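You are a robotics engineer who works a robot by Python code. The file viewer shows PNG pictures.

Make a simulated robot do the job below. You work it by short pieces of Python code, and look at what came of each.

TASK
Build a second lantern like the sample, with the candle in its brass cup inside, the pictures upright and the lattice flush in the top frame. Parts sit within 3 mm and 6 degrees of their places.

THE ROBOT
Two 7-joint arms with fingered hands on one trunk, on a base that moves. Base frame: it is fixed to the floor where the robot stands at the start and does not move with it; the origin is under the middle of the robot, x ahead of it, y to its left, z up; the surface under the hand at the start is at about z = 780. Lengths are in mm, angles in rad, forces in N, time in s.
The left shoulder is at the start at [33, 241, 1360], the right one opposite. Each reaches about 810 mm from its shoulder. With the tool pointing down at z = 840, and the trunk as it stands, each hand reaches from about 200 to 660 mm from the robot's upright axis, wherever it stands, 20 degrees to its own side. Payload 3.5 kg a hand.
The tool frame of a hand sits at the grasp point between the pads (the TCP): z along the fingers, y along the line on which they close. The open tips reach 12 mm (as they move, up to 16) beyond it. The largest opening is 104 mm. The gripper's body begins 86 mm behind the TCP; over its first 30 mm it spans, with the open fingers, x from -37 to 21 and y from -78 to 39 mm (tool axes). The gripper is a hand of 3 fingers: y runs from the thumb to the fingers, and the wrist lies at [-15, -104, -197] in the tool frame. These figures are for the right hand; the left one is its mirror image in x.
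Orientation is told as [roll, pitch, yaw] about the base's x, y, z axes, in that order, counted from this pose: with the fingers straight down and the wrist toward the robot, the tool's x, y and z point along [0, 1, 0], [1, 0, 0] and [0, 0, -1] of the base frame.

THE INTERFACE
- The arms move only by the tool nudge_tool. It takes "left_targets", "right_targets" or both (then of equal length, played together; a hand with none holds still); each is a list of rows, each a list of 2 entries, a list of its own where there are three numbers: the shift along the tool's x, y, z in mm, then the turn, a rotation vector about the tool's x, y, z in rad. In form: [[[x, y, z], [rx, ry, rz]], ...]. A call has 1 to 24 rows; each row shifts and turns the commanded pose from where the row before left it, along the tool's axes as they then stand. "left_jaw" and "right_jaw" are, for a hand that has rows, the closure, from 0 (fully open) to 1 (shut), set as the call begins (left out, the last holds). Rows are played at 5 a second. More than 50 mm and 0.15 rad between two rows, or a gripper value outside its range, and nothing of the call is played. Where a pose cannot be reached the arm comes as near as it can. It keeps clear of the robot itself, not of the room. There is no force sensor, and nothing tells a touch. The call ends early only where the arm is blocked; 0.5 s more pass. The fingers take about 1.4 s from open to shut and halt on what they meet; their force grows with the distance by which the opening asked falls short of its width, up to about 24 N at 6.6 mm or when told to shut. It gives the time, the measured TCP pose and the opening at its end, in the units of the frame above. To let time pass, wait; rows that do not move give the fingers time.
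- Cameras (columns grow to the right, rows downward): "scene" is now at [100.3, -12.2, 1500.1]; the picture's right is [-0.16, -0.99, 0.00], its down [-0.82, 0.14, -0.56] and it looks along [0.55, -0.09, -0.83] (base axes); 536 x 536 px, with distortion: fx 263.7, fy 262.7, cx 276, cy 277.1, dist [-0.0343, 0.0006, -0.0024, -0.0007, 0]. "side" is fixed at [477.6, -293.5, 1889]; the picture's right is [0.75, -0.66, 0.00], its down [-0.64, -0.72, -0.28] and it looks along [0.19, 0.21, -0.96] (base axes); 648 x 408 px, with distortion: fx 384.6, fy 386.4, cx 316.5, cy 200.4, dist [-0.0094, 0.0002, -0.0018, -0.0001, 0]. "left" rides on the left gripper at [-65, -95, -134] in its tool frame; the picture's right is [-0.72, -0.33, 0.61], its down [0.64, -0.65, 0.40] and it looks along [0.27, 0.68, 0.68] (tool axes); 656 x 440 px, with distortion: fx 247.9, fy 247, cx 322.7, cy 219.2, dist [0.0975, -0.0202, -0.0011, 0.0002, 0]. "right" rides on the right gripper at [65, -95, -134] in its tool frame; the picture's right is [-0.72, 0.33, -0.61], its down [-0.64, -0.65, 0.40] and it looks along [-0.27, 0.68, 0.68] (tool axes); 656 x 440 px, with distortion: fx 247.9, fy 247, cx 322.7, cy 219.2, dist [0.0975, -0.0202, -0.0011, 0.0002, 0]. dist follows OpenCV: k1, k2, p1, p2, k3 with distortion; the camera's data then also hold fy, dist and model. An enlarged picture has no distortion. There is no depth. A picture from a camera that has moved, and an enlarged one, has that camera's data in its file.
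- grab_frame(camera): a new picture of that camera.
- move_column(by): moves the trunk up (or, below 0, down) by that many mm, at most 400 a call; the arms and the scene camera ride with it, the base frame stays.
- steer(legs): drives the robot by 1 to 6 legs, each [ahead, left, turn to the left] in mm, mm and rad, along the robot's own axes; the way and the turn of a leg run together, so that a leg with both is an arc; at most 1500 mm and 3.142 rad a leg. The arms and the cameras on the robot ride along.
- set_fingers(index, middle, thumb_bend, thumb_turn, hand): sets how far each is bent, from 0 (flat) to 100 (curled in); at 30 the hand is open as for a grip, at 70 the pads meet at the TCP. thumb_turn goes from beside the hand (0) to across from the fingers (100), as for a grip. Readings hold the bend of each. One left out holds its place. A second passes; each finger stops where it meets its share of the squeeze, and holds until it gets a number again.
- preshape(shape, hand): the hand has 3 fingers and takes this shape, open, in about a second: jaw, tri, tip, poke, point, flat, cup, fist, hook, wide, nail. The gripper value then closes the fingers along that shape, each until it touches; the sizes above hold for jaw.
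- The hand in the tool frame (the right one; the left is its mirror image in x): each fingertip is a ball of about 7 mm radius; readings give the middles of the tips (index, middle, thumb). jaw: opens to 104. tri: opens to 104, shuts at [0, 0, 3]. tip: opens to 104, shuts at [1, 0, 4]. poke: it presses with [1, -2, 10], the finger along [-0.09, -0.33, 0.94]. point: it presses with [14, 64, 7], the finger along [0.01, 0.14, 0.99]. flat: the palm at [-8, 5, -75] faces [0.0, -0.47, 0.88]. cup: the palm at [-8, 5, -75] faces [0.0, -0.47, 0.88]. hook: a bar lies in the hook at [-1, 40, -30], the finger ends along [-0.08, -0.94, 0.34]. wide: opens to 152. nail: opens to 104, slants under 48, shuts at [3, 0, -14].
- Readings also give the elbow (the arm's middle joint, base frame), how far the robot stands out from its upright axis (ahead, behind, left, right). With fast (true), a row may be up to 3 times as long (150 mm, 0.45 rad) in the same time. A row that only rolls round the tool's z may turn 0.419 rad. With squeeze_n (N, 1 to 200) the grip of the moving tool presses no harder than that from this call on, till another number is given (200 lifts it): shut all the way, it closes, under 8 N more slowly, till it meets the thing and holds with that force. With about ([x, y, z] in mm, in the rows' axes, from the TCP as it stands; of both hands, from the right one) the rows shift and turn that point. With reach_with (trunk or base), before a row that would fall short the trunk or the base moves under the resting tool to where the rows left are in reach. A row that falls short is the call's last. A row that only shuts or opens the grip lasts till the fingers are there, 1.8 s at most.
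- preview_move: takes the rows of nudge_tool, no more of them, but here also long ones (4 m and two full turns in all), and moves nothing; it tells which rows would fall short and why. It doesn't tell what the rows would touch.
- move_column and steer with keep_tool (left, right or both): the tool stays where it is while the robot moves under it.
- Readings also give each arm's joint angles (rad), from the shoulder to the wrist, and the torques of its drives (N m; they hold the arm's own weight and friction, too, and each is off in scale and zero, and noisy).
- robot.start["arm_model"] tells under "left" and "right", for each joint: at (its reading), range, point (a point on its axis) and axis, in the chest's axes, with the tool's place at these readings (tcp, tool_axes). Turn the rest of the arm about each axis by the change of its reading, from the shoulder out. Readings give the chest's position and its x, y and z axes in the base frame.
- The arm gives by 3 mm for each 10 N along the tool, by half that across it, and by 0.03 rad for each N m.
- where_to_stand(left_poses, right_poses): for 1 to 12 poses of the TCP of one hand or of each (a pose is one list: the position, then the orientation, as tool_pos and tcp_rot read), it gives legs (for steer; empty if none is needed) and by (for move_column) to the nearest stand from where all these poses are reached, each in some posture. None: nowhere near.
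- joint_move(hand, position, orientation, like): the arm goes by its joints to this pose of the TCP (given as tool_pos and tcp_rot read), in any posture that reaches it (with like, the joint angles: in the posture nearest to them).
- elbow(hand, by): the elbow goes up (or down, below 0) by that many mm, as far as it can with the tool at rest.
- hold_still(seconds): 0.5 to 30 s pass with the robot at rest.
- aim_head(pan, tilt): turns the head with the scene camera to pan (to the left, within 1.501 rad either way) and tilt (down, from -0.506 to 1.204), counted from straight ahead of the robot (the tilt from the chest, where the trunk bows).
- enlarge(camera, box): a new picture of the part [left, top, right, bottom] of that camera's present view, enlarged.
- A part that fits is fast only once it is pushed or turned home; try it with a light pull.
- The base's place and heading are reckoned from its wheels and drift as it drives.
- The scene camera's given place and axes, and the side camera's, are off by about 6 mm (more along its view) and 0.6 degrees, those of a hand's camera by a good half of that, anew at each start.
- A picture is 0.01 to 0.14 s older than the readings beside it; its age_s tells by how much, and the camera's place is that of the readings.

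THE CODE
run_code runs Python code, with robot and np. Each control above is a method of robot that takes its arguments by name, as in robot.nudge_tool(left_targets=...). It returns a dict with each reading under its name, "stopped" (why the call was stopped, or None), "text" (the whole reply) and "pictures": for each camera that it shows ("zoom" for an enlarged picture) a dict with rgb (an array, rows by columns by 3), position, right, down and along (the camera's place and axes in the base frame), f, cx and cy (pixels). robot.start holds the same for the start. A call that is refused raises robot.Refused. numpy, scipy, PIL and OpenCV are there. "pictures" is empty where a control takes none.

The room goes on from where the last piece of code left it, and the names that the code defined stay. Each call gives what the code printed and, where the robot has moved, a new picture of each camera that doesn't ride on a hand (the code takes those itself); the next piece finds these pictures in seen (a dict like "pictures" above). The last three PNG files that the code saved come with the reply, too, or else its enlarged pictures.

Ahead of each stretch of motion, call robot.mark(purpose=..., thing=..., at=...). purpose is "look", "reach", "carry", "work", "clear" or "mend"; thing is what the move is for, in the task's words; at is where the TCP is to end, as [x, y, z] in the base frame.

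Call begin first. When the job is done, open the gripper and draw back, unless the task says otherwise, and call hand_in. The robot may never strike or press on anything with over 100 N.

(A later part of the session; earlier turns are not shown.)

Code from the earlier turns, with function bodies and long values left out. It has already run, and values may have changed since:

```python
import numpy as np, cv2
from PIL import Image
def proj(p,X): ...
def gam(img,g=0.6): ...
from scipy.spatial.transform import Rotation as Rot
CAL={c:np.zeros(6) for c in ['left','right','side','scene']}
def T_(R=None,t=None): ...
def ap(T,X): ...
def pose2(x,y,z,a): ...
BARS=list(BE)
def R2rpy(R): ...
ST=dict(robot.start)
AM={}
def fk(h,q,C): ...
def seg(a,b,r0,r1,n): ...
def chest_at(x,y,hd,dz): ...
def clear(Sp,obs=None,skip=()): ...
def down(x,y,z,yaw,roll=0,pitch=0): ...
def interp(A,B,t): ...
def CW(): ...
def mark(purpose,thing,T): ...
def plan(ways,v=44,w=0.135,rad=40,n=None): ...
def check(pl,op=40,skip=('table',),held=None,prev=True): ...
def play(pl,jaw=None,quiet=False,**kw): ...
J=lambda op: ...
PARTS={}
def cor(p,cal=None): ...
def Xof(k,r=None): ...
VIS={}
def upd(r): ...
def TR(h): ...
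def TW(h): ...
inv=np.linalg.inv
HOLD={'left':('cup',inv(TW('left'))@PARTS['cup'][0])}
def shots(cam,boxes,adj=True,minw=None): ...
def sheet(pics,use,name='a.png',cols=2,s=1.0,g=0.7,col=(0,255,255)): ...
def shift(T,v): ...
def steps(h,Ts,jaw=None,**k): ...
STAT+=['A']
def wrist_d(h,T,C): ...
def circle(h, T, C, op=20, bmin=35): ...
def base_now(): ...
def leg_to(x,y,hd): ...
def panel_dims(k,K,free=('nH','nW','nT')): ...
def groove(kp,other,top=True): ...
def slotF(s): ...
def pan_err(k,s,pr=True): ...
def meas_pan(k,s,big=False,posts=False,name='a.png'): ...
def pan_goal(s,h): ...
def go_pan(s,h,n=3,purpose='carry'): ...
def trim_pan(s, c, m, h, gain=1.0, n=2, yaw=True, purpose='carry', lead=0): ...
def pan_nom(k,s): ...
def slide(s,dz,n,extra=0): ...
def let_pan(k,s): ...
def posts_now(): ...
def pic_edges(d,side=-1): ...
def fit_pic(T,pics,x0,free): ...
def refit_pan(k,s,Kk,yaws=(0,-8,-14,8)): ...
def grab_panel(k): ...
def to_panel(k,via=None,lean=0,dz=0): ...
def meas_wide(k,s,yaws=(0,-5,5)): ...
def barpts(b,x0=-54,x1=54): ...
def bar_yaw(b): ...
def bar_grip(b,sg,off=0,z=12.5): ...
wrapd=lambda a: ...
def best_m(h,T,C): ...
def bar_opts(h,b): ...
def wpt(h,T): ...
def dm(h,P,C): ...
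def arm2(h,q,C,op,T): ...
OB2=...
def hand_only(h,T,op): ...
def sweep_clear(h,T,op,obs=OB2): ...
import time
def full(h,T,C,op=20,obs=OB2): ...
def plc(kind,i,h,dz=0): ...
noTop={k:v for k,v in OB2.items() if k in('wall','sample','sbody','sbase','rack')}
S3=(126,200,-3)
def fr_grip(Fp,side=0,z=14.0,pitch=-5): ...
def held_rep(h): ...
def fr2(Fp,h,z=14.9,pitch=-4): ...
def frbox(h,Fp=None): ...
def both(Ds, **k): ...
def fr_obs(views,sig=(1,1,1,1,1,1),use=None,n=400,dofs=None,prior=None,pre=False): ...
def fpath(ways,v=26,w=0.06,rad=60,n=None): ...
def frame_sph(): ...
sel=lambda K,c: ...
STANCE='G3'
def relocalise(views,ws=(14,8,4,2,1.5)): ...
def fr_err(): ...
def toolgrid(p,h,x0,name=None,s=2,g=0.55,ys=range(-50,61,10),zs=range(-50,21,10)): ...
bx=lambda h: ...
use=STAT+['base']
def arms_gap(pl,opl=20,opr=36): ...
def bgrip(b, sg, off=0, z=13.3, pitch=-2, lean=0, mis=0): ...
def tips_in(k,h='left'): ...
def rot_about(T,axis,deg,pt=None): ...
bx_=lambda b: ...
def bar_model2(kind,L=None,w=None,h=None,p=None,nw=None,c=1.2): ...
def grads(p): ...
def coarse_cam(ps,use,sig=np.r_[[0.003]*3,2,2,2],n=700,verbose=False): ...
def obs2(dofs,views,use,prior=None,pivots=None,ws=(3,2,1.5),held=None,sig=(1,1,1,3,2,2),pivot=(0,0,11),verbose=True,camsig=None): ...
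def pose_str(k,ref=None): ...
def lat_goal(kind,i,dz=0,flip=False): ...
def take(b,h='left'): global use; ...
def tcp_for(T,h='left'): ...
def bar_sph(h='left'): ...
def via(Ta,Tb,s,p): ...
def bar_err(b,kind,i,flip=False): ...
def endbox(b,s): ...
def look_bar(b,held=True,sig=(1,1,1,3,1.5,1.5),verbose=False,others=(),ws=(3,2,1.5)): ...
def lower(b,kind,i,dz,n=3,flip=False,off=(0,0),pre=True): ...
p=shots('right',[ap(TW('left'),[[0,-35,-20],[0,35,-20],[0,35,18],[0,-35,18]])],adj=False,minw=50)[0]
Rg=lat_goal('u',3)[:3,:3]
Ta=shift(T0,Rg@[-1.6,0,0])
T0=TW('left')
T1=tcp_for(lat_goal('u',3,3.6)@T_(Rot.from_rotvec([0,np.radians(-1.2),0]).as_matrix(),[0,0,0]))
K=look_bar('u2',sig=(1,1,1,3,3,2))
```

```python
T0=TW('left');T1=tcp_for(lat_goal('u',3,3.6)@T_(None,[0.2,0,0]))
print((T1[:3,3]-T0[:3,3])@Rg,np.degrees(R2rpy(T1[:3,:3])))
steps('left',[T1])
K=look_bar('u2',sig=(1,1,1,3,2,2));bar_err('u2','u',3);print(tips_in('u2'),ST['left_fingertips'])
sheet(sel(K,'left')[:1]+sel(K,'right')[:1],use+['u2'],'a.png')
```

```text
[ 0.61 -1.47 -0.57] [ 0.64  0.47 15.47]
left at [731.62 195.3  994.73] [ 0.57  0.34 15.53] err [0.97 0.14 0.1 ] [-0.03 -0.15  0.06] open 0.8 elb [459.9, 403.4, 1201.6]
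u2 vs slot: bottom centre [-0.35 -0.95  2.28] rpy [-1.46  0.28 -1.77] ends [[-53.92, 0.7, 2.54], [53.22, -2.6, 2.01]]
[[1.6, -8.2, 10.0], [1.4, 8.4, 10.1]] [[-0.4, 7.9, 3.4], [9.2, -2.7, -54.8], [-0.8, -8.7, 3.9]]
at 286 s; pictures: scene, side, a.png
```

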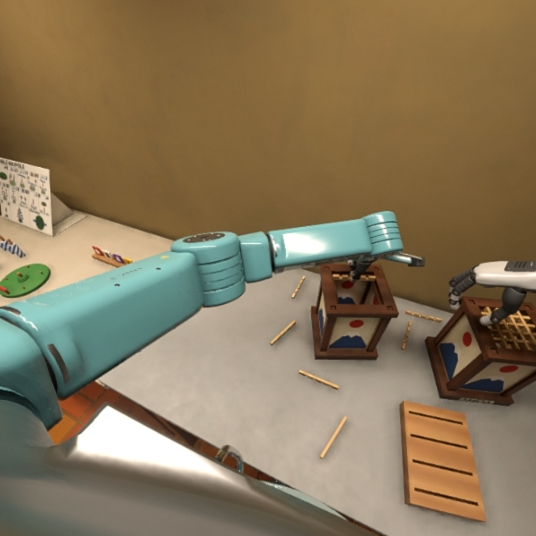

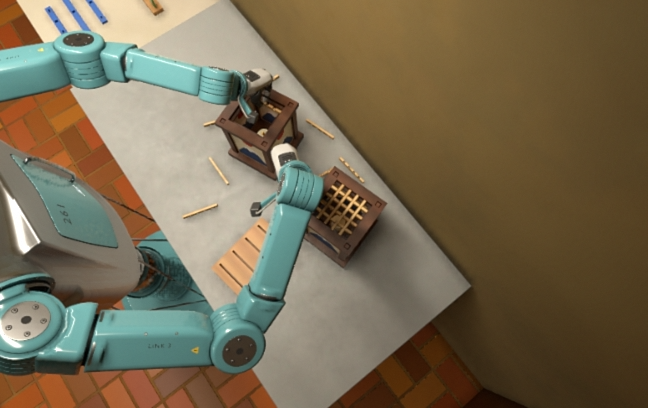

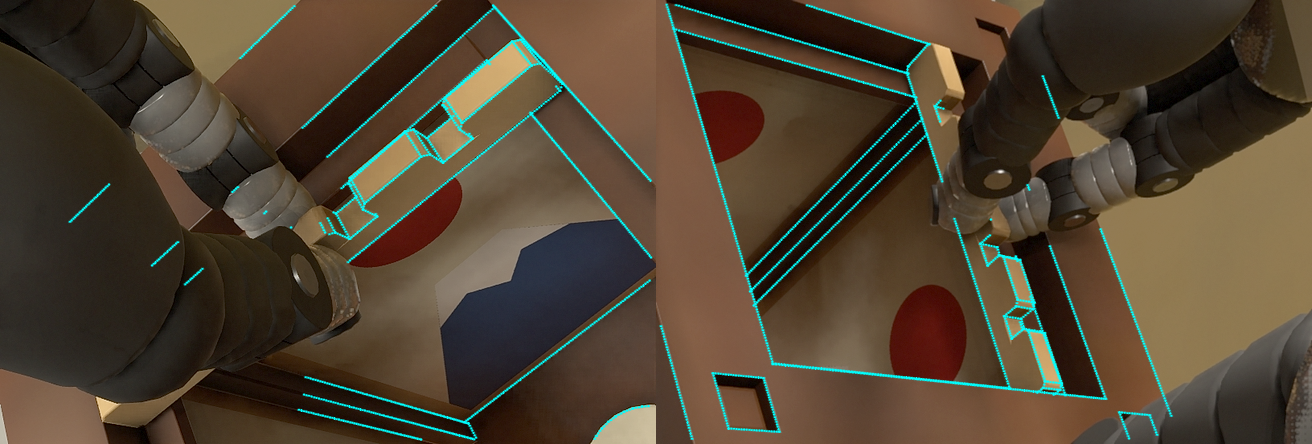

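```python
T0=TW('left');T1=shift(rot_about(T0,[0,0,1],1.4),Rg@[0.1,0.7,0.3])
steps('left',[T1])
K=look_bar('u2',sig=(1,1,1,3,2,2));bar_err('u2','u',3);print(tips_in('u2'),ST['left_fingertips'],TW('left')[:3,3],np.degrees(R2rpy(TW('left')[:3,:3])))
sheet(sel(K,'left')[:1]+sel(K,'right')[:1],use+['u2'],'a.png')
```

```text
left at [731.32 195.1  993.93] [ 0.68  0.22 16.74] err [ 0.5   0.42 -0.01] [ 0.23 -0.09 -0.13] open 0.8 elb [461.1, 402.9, 1203.7]
u2 vs slot: bottom centre [ 0.11 -0.71  3.46] rpy [-2.29  0.18 -0.46] ends [[-53.49, -0.28, 3.63], [53.7, -1.14, 3.29]]
[[1.5, -8.2, 9.9], [1.4, 8.4, 10.2]] [[-0.4, 7.9, 3.4], [9.2, -2.7, -54.8], [-0.8, -8.7, 3.9]] [730.92 195.05 994.85] [ 0.48  0.33 16.49]
at 286 s; pictures: scene, side, a.png
```

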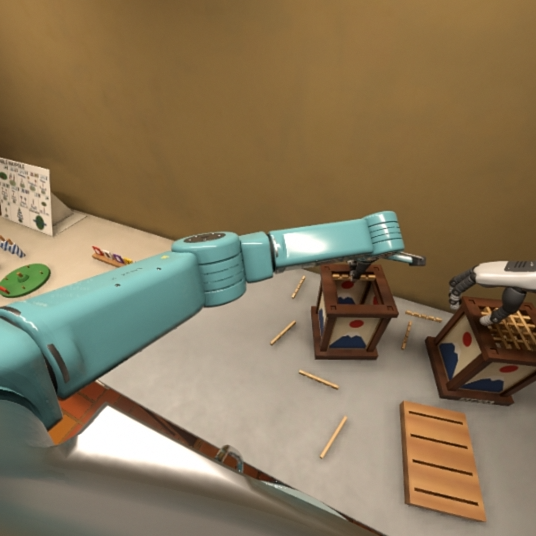

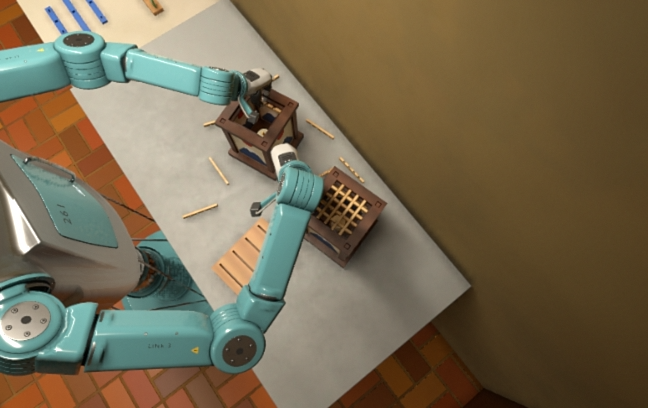

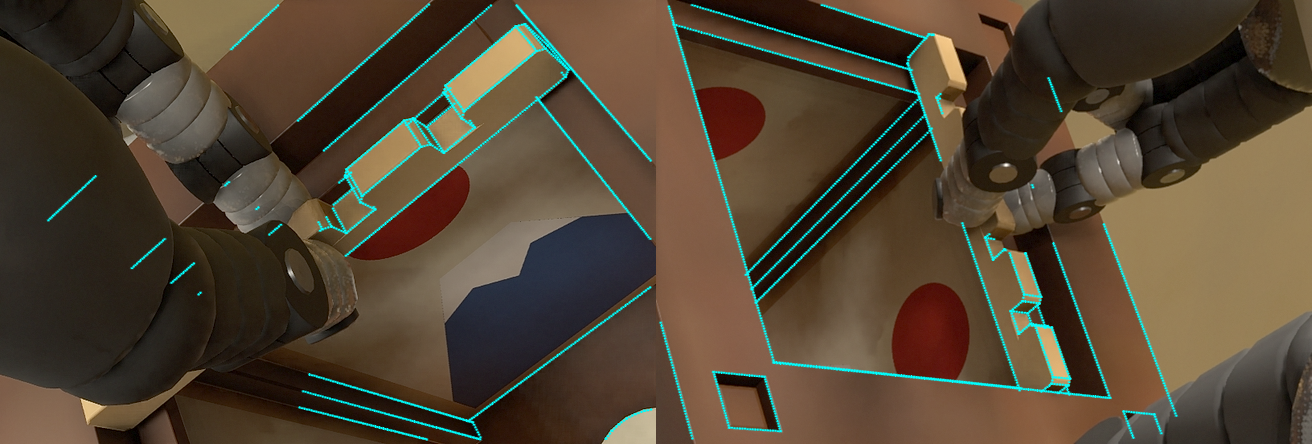

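```python
mark('clear','lattice bar',shift(TW('left'),[0,0,40]))
r=upd(robot.nudge_tool(left_targets=[[[0,0,0],[0,0,0]]],left_jaw=J(9.5)));print(ST['left_fingertips'],ST['left_bend'],ST['left_opening'],ST['time_s'])
HOLD.clear();P=PARTS['u2'][0];PARTS['u2'][0]=pose2(P[0,3],P[1,3],lat_goal('u',3)[2,3],bar_yaw('u2'))
K=look_bar('u2',sig=(0.7,1.5,1.5,4,1,2));bar_err('u2','u',3);print(tips_in('u2'))
sheet(sel(K,'left')[:1]+sel(K,'right')[:1]+sel(K,'side')[:1]+sel(K,'scene')[:1],use+['u2'],'a.png')
```

```text
[[-2.0, 12.5, 4.1], [8.8, -4.7, -49.4], [-1.5, -12.5, 2.8]] [65.0, 94.0, 66.0, 100.0] 11.0 287.7
u2 vs slot: bottom centre [0.14 0.11 0.19] rpy [-0.49  0.42 -2.1 ] ends [[-53.42, 2.07, 0.59], [53.7, -1.85, -0.2]]
[[0.2, -13.0, 12.7], [0.3, 11.9, 14.4]]
at 288 s; pictures: scene, side, a.png
```

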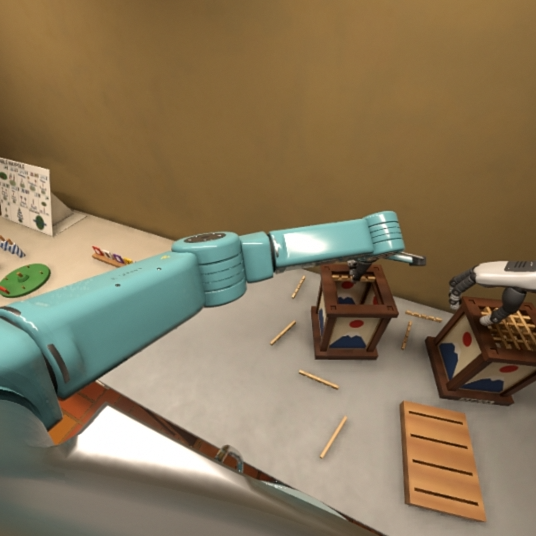

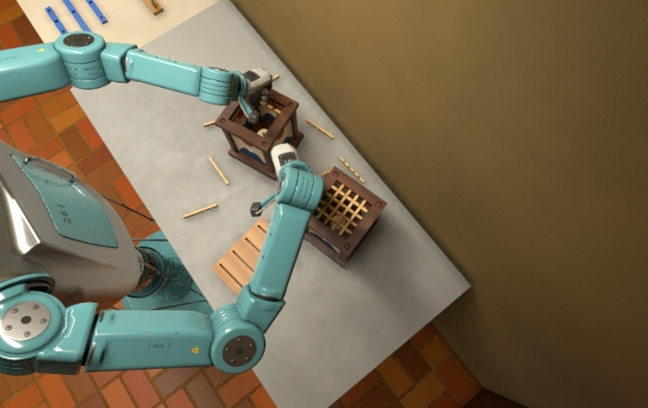

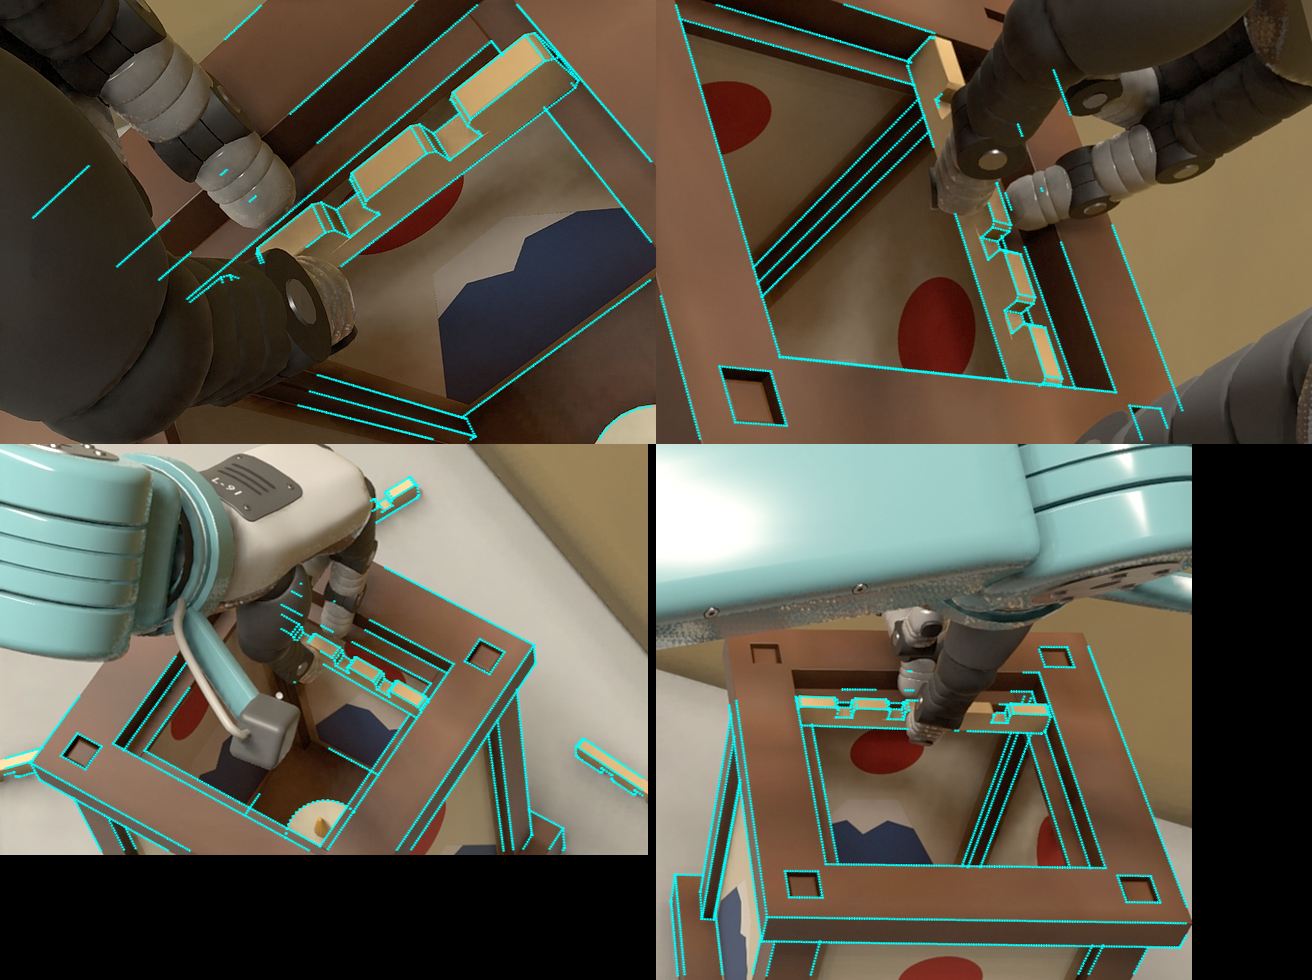

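```python
def settle_bar(b,kind,i):
    P=PARTS[b][0];PARTS[b][0]=pose2(P[0,3],P[1,3],lat_goal(kind,i)[2,3],bar_yaw(b))
    if b not in STAT: STAT.append(b)
    global use;use=STAT+['base']
settle_bar('u2','u',3)
def hand3(h,op=14):
    s=1 if h=='left' else -1;o=op/2+7.3
    L=[seg((0,-o,3),(0,-o-11,-15),10.5,10.5,3),seg((0,-o-11,-15),(0,-o-21,-50),11,14,4)[1:],seg((0,-o-21,-60),(2,-40,-85),17,22,3),
       seg((0,o,4),(-2,o+10,-6),8,8,2),seg((-3,o+14,-17),(-5,o+18,-29),8.5,9,2),seg((-6,o+18,-40),(-9,26,-70),9.5,11,4),
       seg((12,28,-70),(12,16,-28),11,9,4),
       seg((-7,22,-84),(-2,-45,-132),15,22,5),seg((14,24,-84),(22,-45,-132),15,20,5),
       seg((15,-62,-163),(15,-72,-171),38,38,2),seg((15,-90,-186),(15,-104,-197),36,36,2),
       seg((-69,-104,-143),(-69,-104,-143),20,20,1),seg((-15,-80,-165),(-62,-104,-152),11,11,4)]
    A=np.concatenate(L);A[:,0]*=s;return A
def arm3(h,q,C,op,T):
    Tq,P,A=fk(h,q,C);H=hand3(h,op);H[:,:3]=ap(T,H[:,:3]);w=P[5]
    return np.concatenate([H,seg(w-17*A[5],w+17*A[5],37,37,3),seg(w,P[3],36,44,10)[1:],seg(P[3],P[1],52,56,5)])
def draw_sph(p,Sp,s=1.5,g=0.7):
    q=cor(p);im=cv2.resize(gam(p['rgb'],g),None,fx=s,fy=s,interpolation=cv2.INTER_CUBIC);m=np.zeros(im.shape[:2],np.uint8)
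    for x in Sp:
        dv=x[:3]-q['position'];n=np.linalg.norm(dv);a=dv/n;e1=np.cross(a,[.3,.5,.8]);e1/=np.linalg.norm(e1);e2=np.cross(a,e1);t=np.linspace(0,2*np.pi,24,endpoint=False)
        ring=x[:3]+x[3]*(np.cos(t)[:,None]*e1+np.sin(t)[:,None]*e2);dd=ring-q['position']
        if (dd@q['along']/np.linalg.norm(dd,axis=1)).min()<0.3: continue
        cv2.fillConvexPoly(m,np.clip(proj(q,ring)*s,-3e4,3e4).round().astype(np.int32),1)
    cs,_=cv2.findContours(m,cv2.RETR_LIST,cv2.CHAIN_APPROX_NONE);cv2.drawContours(im,cs,-1,(255,0,0),1);return im
Sp=arm3('left',np.array(ST['left_joint angles']),CW(),11,TW('left'));hb=Sp[:len(hand3('left'))+5,:3];hb=np.r_[hb+40,hb-40]
ims=[draw_sph(shots(c,[hb],adj=False)[0],Sp,s=1.0 if c!='right' else 1.4) for c in('right','side','scene')]
Image.fromarray(ims[0]).save('a.png');Hh=max(i.shape[0] for i in ims[1:]);Image.fromarray(np.concatenate([np.pad(i,((0,Hh-i.shape[0]),(0,0),(0,0))) for i in ims[1:]],1)).save('b.png')
```

```text
at 288 s; pictures: a.png, b.png
```

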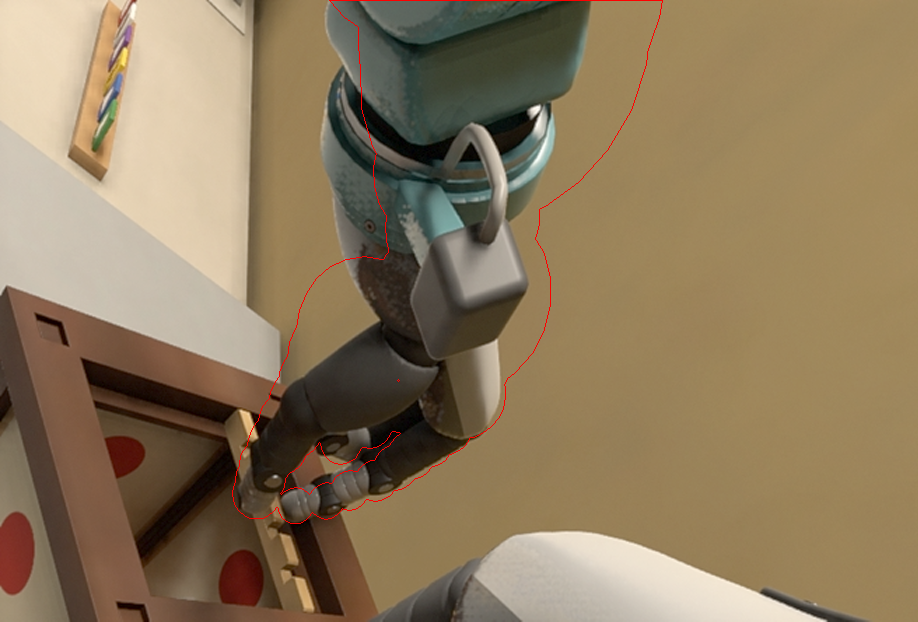

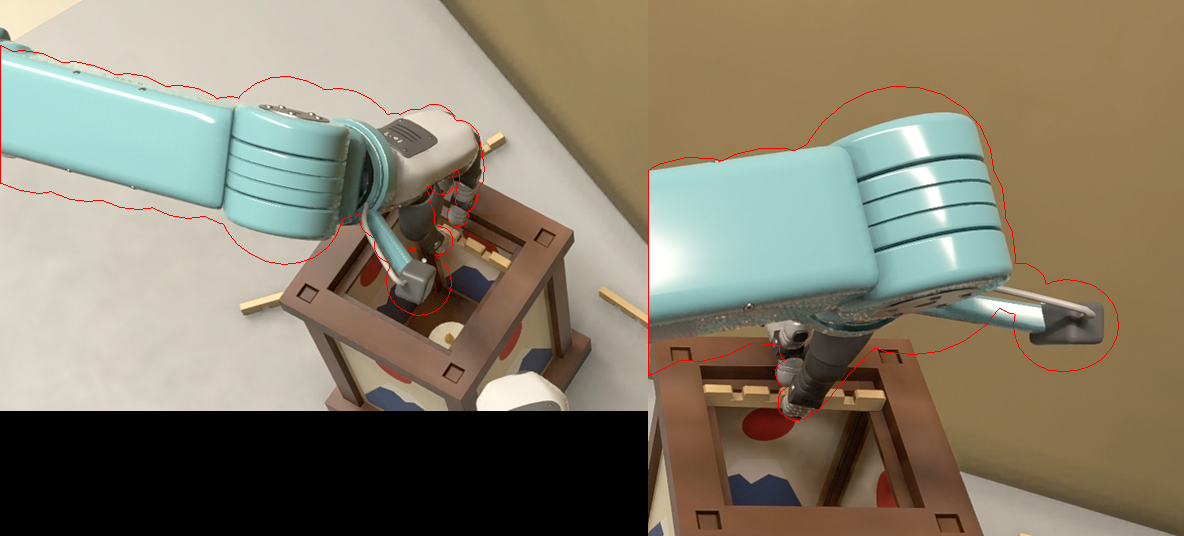

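```python
def hand3(h,op=14):
    s=1 if h=='left' else -1;o=op/2+7.3
    L=[seg((0,-o,3),(0,-o-11,-15),10.5,10.5,3),seg((0,-o-11,-15),(0,-o-18,-45),11,13,4)[1:],seg((0,-o-16,-58),(2,-32,-85),16,20,3),
       seg((0,o,4),(-2,o+10,-6),8,8,2),seg((-3,o+14,-17),(-5,o+18,-29),8.5,9,2),seg((-6,o+18,-40),(-9,26,-70),9.5,11,4),
       seg((12,28,-70),(12,16,-28),11,9,4),
       seg((-6,22,-82),(2,-48,-128),14,24,5),seg((14,24,-82),(20,-48,-128),14,22,5),
       seg((15,-60,-147),(15,-70,-158),34,34,2),seg((15,-85,-175),(15,-104,-197),33,34,2),
       seg((-68,-102,-141),(-68,-102,-141),19,19,1),seg((-15,-75,-155),(-62,-102,-150),11,11,4)]
    A=np.concatenate(L);A[:,0]*=s;return A
def arm3(h,q,C,op,T):
    Tq,P,A=fk(h,q,C);H=hand3(h,op);H[:,:3]=ap(T,H[:,:3]);w=P[5]
    return np.concatenate([H,seg(w-17*A[5],w+17*A[5],35,35,3),seg(w,P[3],35,43,12)[1:],seg(P[3],P[1],52,56,5)])
OB3={k:v for k,v in OB2.items()}
def sweep3(h,T,op=16):
    H=hand3(h,op);H[:,:3]=ap(T,H[:,:3]);return min((clear(H+[0,0,dz,0],OB3) for dz in range(0,215,15)),key=lambda c:c[0])
def full3(h,T,C,op=16,obs=None):
    d=wrist_d(h,T,C)
    if d>572 or d<240: return (-1,'d%d'%d,None)
    o=circle(h,T,C,op)
    if not o: return (-1,'none d%d'%d,None)
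    best=None;nh=len(hand3(h))
    for m,j,b,q,el in o:
        c=clear(arm3(h,q,C,op,T)[nh:],obs or OB3);s=min(m/0.15,c[0]/12,b/35,2.5)+0.02*min(m/0.15,3)
        if best is None or s>best[0]: best=(s,'m%.2f(j%d) b%d c%d(%s,%d) d%d ez%d'%(m,j,b,c[0],c[1],c[2],d,el[2]),q)
    return best
def bgrip(b,sg,off=0,pitch=2,lean=0,mis=0,hz=11.3):
    # hz: height of the point midway between the tip centres
    return PARTS[b][0]@T_(Rot.from_rotvec([0,np.radians(lean),0]).as_matrix(),[off,0,hz])@down(0,0,0,90*sg+mis,0,pitch)@T_(None,[0,0.4,-3.3])
print({b:round(bar_yaw(b),1) for b in BARS})
for b,h,sg,offs in [('u3','left',-1,(0,22,42)),('u3','right',-1,(0,22,42)),('u4','right',1,(0,-22)),('u4','left',1,(-22,)),('d2','left',1,(0,22)),('d2','right',1,(22,44))]:
    for off in offs:
        res=[]
        for pitch in (2,7,11):
            for lean in (-12,-8,-4,0,4,8,12):
                for mis in (-8,0,8):
                    c=sweep3(h,bgrip(b,sg,off,pitch,lean,mis));res.append((min(c[0],25)-0.25*abs(lean)-0.35*abs(mis)-0.2*pitch,c[0],c[1],c[2],pitch,lean,mis))
        res.sort(reverse=True);print(b,h,'off',off,[r[1:] for r in res[:3]])
```

```text
{'u1': np.float64(-6.3), 'u2': np.float64(105.8), 'u3': np.float64(-11.7), 'u4': np.float64(-90.1), 'd1': np.float64(-24.1), 'd2': np.float64(-78.1), 'd3': np.float64(-95.6), 'd4': np.float64(-20.7)}
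u3 left off 0 [(8.6, 'sample', 13, 7, 12, 8), (5.7, 'top', 35, 7, 12, 0), (5.4, 'sample', 21, 11, 8, 0)]
u3 left off 22 [(13.3, 'sbase', 11, 7, 12, 0), (14.5, 'top', 35, 7, 8, 8), (15.4, 'sbase', 11, 7, 12, 8)]
u3 left off 42 [(24.4, 'sbase', 12, 11, 8, 0), (26.6, 'sample', 16, 11, 4, 8), (22.0, 'sample', 16, 11, 4, 0)]
u3 right off 0 [(9.9, 'top', 34, 2, 12, 0), (8.9, 'sample', 13, 7, 4, 0), (10.4, 'top', 34, 7, 0, -8)]
u3 right off 22 [(13.9, 'top', 34, 2, 8, 0), (17.2, 'top', 34, 2, 12, 8), (12.5, 'top', 34, 2, 4, -8)]
u3 right off 42 [(20.8, 'wall', 35, 7, 4, 8), (15.2, 'sample', 26, 7, 0, 0), (19.5, 'sample', 26, 11, 4, 8)]
u4 right off 0 [(13.3, 'wall', 26, 11, -12, 0), (15.2, 'sample', 33, 7, -12, -8), (15.2, 'wall', 26, 11, -12, -8)]
u4 right off -22 [(20.8, 'sample', 33, 2, -12, 0), (20.6, 'wall', 26, 7, -12, 0), (20.8, 'wall', 13, 7, -8, -8)]
u4 left off -22 [(6.1, 'sample', 35, 11, -12, 8), (3.8, 'sample', 35, 11, -8, 8), (1.6, 'sample', 35, 11, -4, 8)]
d2 left off 0 [(13.1, 'wall', 13, 2, 12, 0), (14.1, 'wall', 13, 2, 12, 8), (10.3, 'top', 31, 2, 8, 8)]
d2 left off 22 [(10.3, 'wall', 13, 2, 0, 8), (8.5, 'wall', 13, 2, 4, 0), (7.7, 'wall', 13, 2, 8, 0)]
d2 right off 22 [(4.7, 'wall', 26, 2, 12, 8), (-3.6, 'top', 35, 7, 12, 0), (-1.8, 'wall', 26, 7, 12, 8)]
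d2 right off 44 [(0.5, 'wall', 26, 2, 8, 0), (1.7, 'wall', 26, 2, 4, 8), (-1.1, 'wall', 26, 2, 12, 0)]
at 288 s; pictures: none, as the robot has not moved
```

```python
Cn=CW();print(Cn[:3,3],chest_at(*S3,-50)[:3,3],base_now()[:3,3])
bs=(122,201,np.degrees(np.arctan2(Cn[1,0],Cn[0,0])));print(bs)
def plc2(h,b,G_,kind,i,flip,dz=4): return lat_goal(kind,i,dz,flip)@inv(PARTS[b][0])@G_
c_={'u1':('left',bgrip('u1',-1,0,5,-12),'u',1,False),'u1b':('left',bgrip('u1',-1,-22,5,-8),'u',1,False),'u4':('right',bgrip('u4',1,0,5,-14,-4),'u',2,True),'u3R':('right',bgrip('u3',-1,0,5,10),'u',0,False),'u3R22':('right',bgrip('u3',-1,22,4,8),'u',0,False)}
for dz in (-200,-260,-320,-380):
    C=chest_at(*bs,dz);print('trunk',dz,C[:3,3].round())
    for k,(h,G_,kind,i,fl) in c_.items():
        print('  ',k,sweep3(h,G_),full3(h,G_,C)[1],'| place',full3(h,plc2(h,k[:2],G_,kind,i,fl),C,obs=noTop)[1][:16])
```

```text
[ 145.22  204.26 1310.75] [ 156.96  198.38 1311.  ] [119.09 202.9    0.05]
(122, 201, np.float64(-3.0092538303409757))
trunk -200 [ 198.  197. 1161.]
   u1 (57.8, 'top', 21) d607 | place m0.37(j2) b106 c
   u1b (46.6, 'top', 16) d600 | place m0.36(j2) b105 c
   u4 (14.1, 'sample', 33) d574 | place m0.49(j6) b126 c
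   u3R (10.6, 'sample', 13) d619 | place m0.46(j6) b133 c
   u3R22 (14.7, 'sample', 26) d634 | place m0.48(j6) b130 c
trunk -260 [ 216.  196. 1101.]
   u1 (57.8, 'top', 21) d577 | place m0.37(j2) b105 c
   u1b (46.6, 'top', 16) m0.59(j4) b166 c101(wall,0) d569 ez1021 | place m0.36(j2) b103 c
   u4 (14.1, 'sample', 33) m0.25(j3) b146 c9(sample,2) d542 ez1104 | place m0.49(j6) b120 c
   u3R (10.6, 'sample', 13) d590 | place m0.48(j6) b125 c
   u3R22 (14.7, 'sample', 26) d604 | place m0.49(j6) b121 c
trunk -320 [ 234.  195. 1041.]
   u1 (57.8, 'top', 21) m0.62(j6) b177 c91(wall,0) d552 ez977 | place m0.36(j2) b112 c
   u1b (46.6, 'top', 16) m0.56(j6) b182 c98(wall,0) d544 ez973 | place m0.35(j2) b108 c
   u4 (14.1, 'sample', 33) m0.14(j3) b146 c8(sample,4) d517 ez1103 | place m0.46(j6) b121 c
   u3R (10.6, 'sample', 13) m0.25(j6) b111 c0(top,0) d565 ez1057 | place m0.51(j6) b128 c
   u3R22 (14.7, 'sample', 26) d580 | place m0.46(j6) b124 c
trunk -380 [252. 194. 981.]
   u1 (57.8, 'top', 21) m0.52(j6) b184 c89(wall,0) d533 ez934 | place m0.28(j6) b121 c
   u1b (46.6, 'top', 16) m0.45(j6) b188 c96(wall,0) d526 ez931 | place m0.30(j1) b117 c
   u4 (14.1, 'sample', 33) m0.13(j3) b153 c5(sample,4) d498 ez1087 | place m0.43(j6) b126 c
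   u3R (10.6, 'sample', 13) m0.20(j6) b116 c0(top,0) d548 ez1047 | place m0.43(j1) b139 c
   u3R22 (14.7, 'sample', 26) m0.20(j6) b107 c3(top,0) d562 ez1037 | place m0.43(j6) b133 c
at 288 s; pictures: none, as the robot has not moved
```

```python
t0=time.time()
GRP={'u1':('left',bgrip('u1',-1,0,4,0)),'u1l':('left',bgrip('u1',-1,0,5,-12)),'u3':('left',bgrip('u3',-1,22,7,12,3)),'d2':('left',bgrip('d2',1,0,2,13,4)),'d1':('left',bgrip('d1',-1,0,4,0))}
print({k:sweep3(*v) for k,v in GRP.items()})
for y in (-60,20,100,170):
    for hd in (-25,-40,-55):
        s='(%d,%d) '%(y,hd)
        for k,(h,G_) in GRP.items():
            if k=='u1l': continue
            r=max((full3(h,G_,chest_at(108+0.08*y,y,hd,dz))+(dz,) for dz in ((-150,-250) if k in('u3','d2') else (-250,))),key=lambda a:a[0])
            s+='| %s %s %d '%(k,r[1].replace('sample','s'),r[3])
        print(s)
print(time.time()-t0)
```

```text
{'u1': (54.3, 'wall', 34), 'u1l': (57.8, 'top', 21), 'u3': (13.9, 'sbase', 11), 'd2': (13.3, 'wall', 13), 'd1': (47.3, 'top', 26)}
(-60,-25) | u1 d654 -250 | u3 m0.20(j5) b206 c11(top,6) d553 ez1094 -250 | d2 m0.29(j2) b105 c12(top,0) d545 ez1030 -150 | d1 m0.53(j5) b298 c100(top,2) d509 ez1108 -250 
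(-60,-40) | u1 d655 -250 | u3 m0.33(j5) b237 c25(top,5) d566 ez1125 -150 | d2 m0.52(j2) b102 c12(top,0) d503 ez970 -150 | d1 m0.48(j6) b281 c99(top,2) d520 ez1114 -250 
(-60,-55) | u1 d680 -250 | u3 m0.38(j5) b285 c28(top,5) d543 ez1144 -150 | d2 m0.55(j2) b280 c22(top,3) d431 ez1206 -250 | d1 m0.37(j6) b254 c79(top,9) d556 ez1106 -250 
(20,-25) | u1 d612 -250 | u3 m0.16(j5) b183 c6(top,6) d560 ez1089 -250 | d2 m0.12(j3) b177 c8(top,4) d555 ez1151 -150 | d1 m0.57(j5) b298 c101(top,2) d459 ez1116 -250 
(20,-40) | u1 d606 -250 | u3 m0.27(j5) b219 c19(top,5) d568 ez1124 -150 | d2 m0.41(j2) b99 c12(top,0) d447 ez875 -250 | d1 m0.45(j5) b279 c100(top,2) d462 ez1135 -250 
(20,-55) | u1 d625 -250 | u3 m0.33(j5) b275 c24(top,5) d536 ez1149 -150 | d2 m0.42(j2) b265 c20(top,2) d420 ez1216 -250 | d1 m0.63(j2) b287 c84(top,6) d492 ez1192 -250 
(100,-25) | u1 d578 -250 | u3 d634 -150 | d2 m0.03(j3) b159 c2(top,4) d517 ez1140 -250 | d1 m0.69(j5) b292 c103(top,2) d419 ez1105 -250 
(100,-40) | u1 m0.57(j5) b289 c48(wall,2) d564 ez1069 -250 | u3 m0.17(j5) b222 c10(top,5) d525 ez1118 -250 | d2 m0.14(j3) b213 c9(top,4) d522 ez1171 -150 | d1 m0.46(j5) b281 c101(top,2) d412 ez1152 -250 
(100,-55) | u1 d575 -250 | u3 m0.30(j5) b258 c19(top,5) d542 ez1145 -150 | d2 m0.16(j3) b269 c10(top,4) d482 ez1182 -150 | d1 m0.47(j2) b277 c101(top,5) d433 ez1231 -250 
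(170,-25) | u1 m0.52(j6) b240 c51(wall,0) d556 ez1026 -250 | u3 d658 -150 | d2 m0.02(j3) b134 c-1(top,4) d546 ez1122 -250 | d1 m0.66(j4) b262 c107(top,2) d394 ez1080 -250 
(170,-40) | u1 m0.64(j5) b291 c52(wall,2) d534 ez1072 -250 | u3 m0.08(j5) b196 c7(top,5) d545 ez1109 -250 | d2 m0.15(j3) b188 c5(top,4) d546 ez1157 -150 | d1 m0.50(j5) b270 c103(top,2) d376 ez1159 -250 
(170,-55) | u1 m0.47(j5) b293 c49(wall,2) d538 ez1094 -250 | u3 m0.22(j5) b236 c16(top,5) d556 ez1137 -150 | d2 m0.20(j3) b248 c8(top,4) d499 ez1175 -150 | d1 m0.39(j2) b268 c101(top,0) d388 ez1255 -250 
13.86075210571289
at 288 s; pictures: none, as the robot has not moved
```

```python
def scan(h,T,C,op=16):
    o=circle(h,T,C,op);nh=len(hand3(h));o=sorted([x for x in o if x[0]>0.03],key=lambda x:x[3][2])
    return ' '.join('z%d,y%d:m%.1f,c%d'%(x[4][2],x[4][1],x[0],clear(arm3(h,x[3],C,op,T)[nh:],OB3)[0]) for x in o[::3])
for lean,mis,pitch in [(-14,-4,5),(-16,0,6),(-18,0,6),(-12,-8,7)]: print(lean,mis,pitch,sweep3('right',bgrip('u4',1,0,pitch,lean,mis)))
G4=bgrip('u4',1,0,6,-16,-2)
for x,y,hd in [(122,201,25),(122,201,36),(126,260,30)]:
    for dz in (-50,-130,-250):
        C=chest_at(x,y,hd,dz);print((x,y,hd,dz),'d%d'%wrist_d('right',G4,C),scan('right',G4,C),'|| place',full3('right',plc2('right','u4',G4,'u',2,True),C,obs=noTop)[1][:22])
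```

```text
-14 -4 5 (14.1, 'sample', 33)
-16 0 6 (17.8, 'sample', 33)
-18 0 6 (21.0, 'wall', 26)
-12 -8 7 (15.2, 'sample', 33)
(122, 201, 25, -50) d581 z1165,y-15:m0.1,c13 z1161,y-20:m0.3,c13 z1157,y-24:m0.3,c13 z1151,y-27:m0.3,c12 z1146,y-27:m0.3,c12 z1142,y-27:m0.3,c10 z1136,y-24:m0.3,c9 z1131,y-19:m0.3,c8 z1127,y-13:m0.3,c7 z1126,y-6:m0.3,c6 z1125,y2:m0.3,c5 z1127,y9:m0.3,c4 z1131,y15:m0.3,c4 z1136,y20:m0.3,c4 || place m0.48(j6) b191 c185(sa
(122, 201, 25, -130) d522 z1191,y-88:m0.0,c18 z1171,y-107:m0.3,c15 z1150,y-118:m0.6,c14 z1128,y-125:m1.0,c12 z1105,y-127:m1.1,c10 z1089,y-125:m1.0,c6 z1063,y-117:m0.9,c3 z1037,y-100:m0.9,c0 z1014,y-74:m0.8,c7 z998,y-40:m0.8,c5 z991,y-1:m0.6,c4 z994,y38:m0.5,c3 z1008,y74:m0.4,c3 z1031,y102:m0.3,c4 || place m0.48(j6) b181 c197(sa
(122, 201, 25, -250) d450 z1128,y-157:m0.1,c8 z1105,y-167:m0.4,c4 z1085,y-172:m0.7,c0 z1066,y-174:m0.9,c-4 z1046,y-175:m0.8,c-10 z1023,y-173:m0.7,c-17 z1004,y-169:m0.6,c-35 z970,y-155:m0.5,c-40 z933,y-130:m0.5,c-20 z900,y-92:m0.4,c5 z877,y-45:m0.4,c4 z868,y6:m0.4,c3 z873,y58:m0.5,c3 z893,y106:m0.3,c-4 || place m0.47(j4) b152 c173(sa
(122, 201, 36, -50) d554 z1211,y-37:m0.1,c19 z1200,y-54:m0.4,c19 z1187,y-66:m0.7,c19 z1173,y-74:m0.8,c18 z1157,y-78:m0.8,c16 z1146,y-78:m0.8,c14 z1127,y-74:m0.8,c12 z1108,y-63:m0.8,c9 z1090,y-45:m0.8,c7 z1077,y-20:m0.8,c5 z1071,y8:m0.8,c4 z1072,y37:m0.7,c3 z1081,y64:m0.6,c3 z1097,y85:m0.6,c4 || place m0.47(j6) b200 c199(sa
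(122, 201, 36, -130) d496 z1197,y-98:m0.1,c17 z1182,y-111:m0.4,c15 z1169,y-119:m0.7,c14 z1155,y-125:m1.0,c13 z1140,y-129:m1.1,c12 z1128,y-131:m1.1,c10 z1106,y-132:m1.0,c8 z1077,y-127:m0.9,c3 z1043,y-110:m0.9,c-2 z1010,y-81:m0.8,c7 z986,y-42:m0.8,c5 z973,y4:m0.7,c3 z972,y51:m0.6,c3 z984,y95:m0.5,c-1 || place m0.38(j4) b184 c183(sa
(122, 201, 36, -250) d428 z1092,y-162:m0.1,c1 z1095,y-162:m0.4,c1 z1097,y-161:m0.6,c2 z1098,y-161:m0.8,c2 z1100,y-160:m0.8,c3 z1102,y-160:m0.8,c3 z1103,y-160:m0.8,c4 z1238,y31:m0.0,c5 z1238,y10:m0.1,c8 z1236,y-11:m0.2,c11 z1223,y-55:m0.3,c16 z1206,y-86:m0.4,c18 z1182,y-115:m0.6,c16 z1152,y-139:m0.7,c13 || place m0.29(j4) b149 c140(sa
(126, 260, 30, -50) d570 z1191,y-1:m0.1,c17 z1184,y-13:m0.4,c16 z1174,y-21:m0.6,c15 z1163,y-26:m0.6,c14 z1150,y-28:m0.6,c12 z1142,y-27:m0.6,c10 z1128,y-22:m0.6,c8 z1115,y-12:m0.6,c7 z1104,y3:m0.6,c5 z1097,y20:m0.6,c4 z1095,y40:m0.6,c3 z1098,y59:m0.6,c3 z1106,y75:m0.6,c3 z1118,y86:m0.6,c4 || place m0.47(j6) b197 c177(sa
(126, 260, 30, -130) d513 z1194,y-66:m0.1,c19 z1178,y-79:m0.4,c18 z1162,y-88:m0.7,c17 z1147,y-94:m1.0,c16 z1130,y-97:m1.1,c15 z1117,y-97:m1.1,c13 z1094,y-95:m1.1,c11 z1066,y-85:m1.0,c9 z1035,y-65:m0.9,c7 z1009,y-34:m0.9,c5 z990,y5:m0.9,c4 z983,y48:m0.7,c3 z988,y89:m0.6,c1 z1005,y125:m0.5,c-11 || place m0.37(j4) b182 c159(sa
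(126, 260, 30, -250) d446 z1104,y-130:m0.0,c9 z1099,y-131:m0.3,c8 z1095,y-132:m0.6,c7 z1092,y-133:m0.9,c6 z1089,y-133:m0.9,c6 z1085,y-134:m0.9,c5 z1081,y-134:m0.9,c4 z1074,y-135:m0.9,c1 z1056,y-136:m0.9,c-6 z1013,y-130:m0.7,c-28 z962,y-108:m0.6,c-11 z918,y-72:m0.5,c5 z886,y-27:m0.5,c4 z869,y24:m0.4,c3 z867,y77:m0.5,c4 || place m0.28(j4) b149 c120(sa
at 288 s; pictures: none, as the robot has not moved
```

```python
G4=bgrip('u4',1,-3,7,-17,-1,hz=11.6);SR=(123,215,40)
print(sweep3('right',G4),np.degrees(R2rpy(G4[:3,:3])),G4[:3,3]);C=chest_at(SR[0]-3,SR[1],SR[2],-50);print(wrist_d('right',G4,C),scan('right',G4,C))
Lobs=down(505,395,1080,-45);Rup=T_(G4[:3,:3],[775,-50,1070])
print(full3('left',Lobs,C)[1],full3('right',Rup,C)[1])
TL=TW('left');pl=plan({'left':[shift(TL,[0,0,55]),Lobs],'right':[Rup]},rad=25)
check(pl,op=14);arms_gap(pl,14,36);print([T[:3,3].round().tolist() for T in pl['left'][:5]])
```

```text
(19.9, 'wall', 26) [-17.11   6.4   -3.1 ] [842.09 -50.89 793.63]
551.2796969774586 z1216,y-21:m0.1,c25 z1207,y-37:m0.4,c25 z1196,y-50:m0.7,c25 z1183,y-58:m0.8,c24 z1169,y-64:m0.8,c23 z1158,y-66:m0.8,c21 z1139,y-64:m0.8,c19 z1119,y-57:m0.8,c17 z1098,y-41:m0.8,c14 z1081,y-18:m0.8,c12 z1071,y11:m0.8,c10 z1068,y42:m0.8,c9 z1073,y71:m0.7,c9 z1086,y96:m0.7,c9
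m0.53(j2) b128 c371(top,2) d441 ez1220 m0.63(j4) b291 c169(wall,2) d389 ez1364
left 11 rows; clear (13.2, 'top', 15, 0) held - ikerr 0.0 margin 0.13 elbow z 1212 [ 1.16  1.28 -1.18  2.38  1.19 -1.01  0.41]
right 11 rows; clear (70.4, 'sample', 24, 7) held - ikerr 0.0 margin 0.60 elbow z 1181 [ 1.33  0.26 -1.01  0.92  0.56 -1.4   0.41]
every row is in reach
arm gaps [68, 72, 87, 137, 171, 194, 227, 262, 272, 290, 314, 328]
[[731.0, 195.0, 995.0], [731.0, 195.0, 1013.0], [725.0, 200.0, 1047.0], [699.0, 223.0, 1054.0], [672.0, 247.0, 1058.0]]
at 288 s; pictures: scene, side
```

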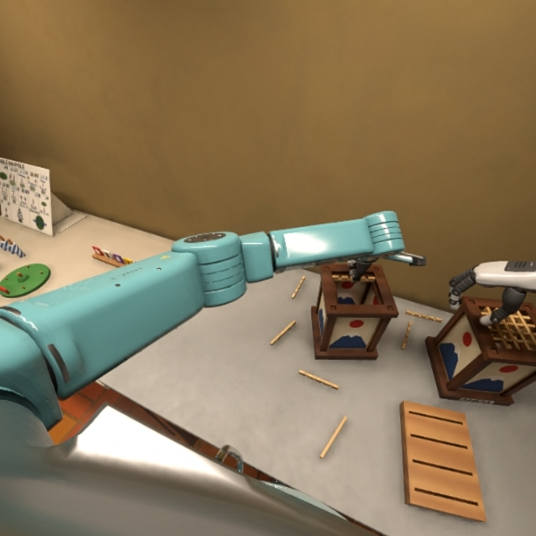

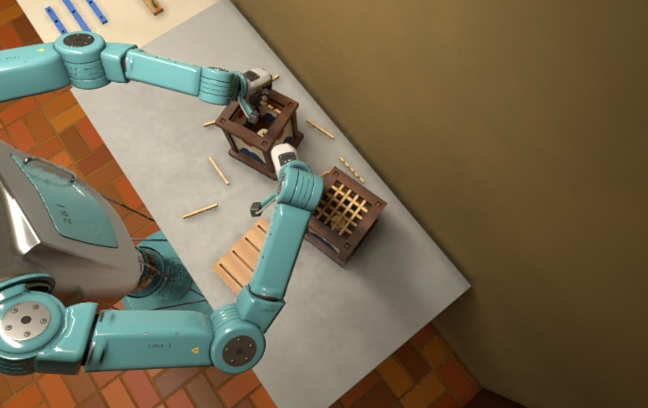

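```python
Lobs=down(548,392,1080,-48)
def prefixed(h,pre,ways,**k):
    # slow first rows for hand h (list of poses), then the planned path
    V0=VIS.get(h);T0=TW(h);VIS[h]=pre[-1];pl=plan(ways,**k)
    if V0 is None: VIS.pop(h)
    else: VIS[h]=V0
    return {g:([T0]+list(pre)+P[1:] if g==h else [P[0]]*len(pre)+P) for g,P in pl.items()}
TL=TW('left');pl=prefixed('left',[shift(TL,[0,0,5])],{'left':[shift(TL,[0,0,58]),Lobs],'right':[Rup]},rad=25)
check(pl,op=14,prev=False)
mark('reach','lattice bar',G4)
play(pl)
Ta={h:TR(h).copy() for h in AM}
r=upd(robot.steer(legs=[leg_to(SR[0]-3,SR[1],SR[2])],keep_tool='both'));print(r['text'][:100],ST['robot x, y, heading'],ST['chest position'])
CAL['G4']=CAL[STANCE].copy();STANCE='G4'
for h in AM: print(h,TR(h)[:3,3]-Ta[h][:3,3],ST[h+'_elbow'])
upd(robot.preshape(shape='tip',hand='right'))
K=shots('left',[Xof('frame')],adj=False)+shots('right',[Xof('u4'),Xof('sample')],adj=False)+shots('side',[Xof('frame')],adj=False)
sheet(K,use,'a.png')
```

```text
left 12 rows; clear (-0.3, 'top', 15, 0) held - ikerr 0.0 margin 0.31 elbow z 1206 [ 1.18  1.18 -1.18  2.2   1.28 -1.02  0.23]
right 12 rows; clear (70.4, 'sample', 24, 8) held - ikerr 0.0 margin 0.60 elbow z 1180 [ 1.33  0.26 -1.02  0.92  0.56 -1.4   0.41]
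left at [ 547.66  391.08 1079.2 ] [ -0.17  -0.06 -47.95] err [-0.34 -0.92 -0.8 ] [-0.16  0.08  0.05] open 10.6 elb [325.0, 702.0, 1254.5]
right at [ 776.02  -49.61 1068.95] [-17.36   6.47  -3.15] err [ 1.02  0.39 -1.05] [-0.25  0.08 -0.02] open 37.3 elb [440.0, -101.3, 1229.6]
time_s: 297.3
left_tool_pos: [553.5, 385.2, 1078.8]
left_tcp_rot: [-0.004, 0.004, -0.841]
left_openi [127.3, 213.6, 0.696] [143.7, 229.3, 1311.0]
left [ 4.54 -8.23 -0.3 ] [249.2, 595.7, 1234.7]
right [ -5.08 -11.17  -0.3 ] [497.4, -175.7, 1370.1]
at 299 s; pictures: scene, side, a.png
```

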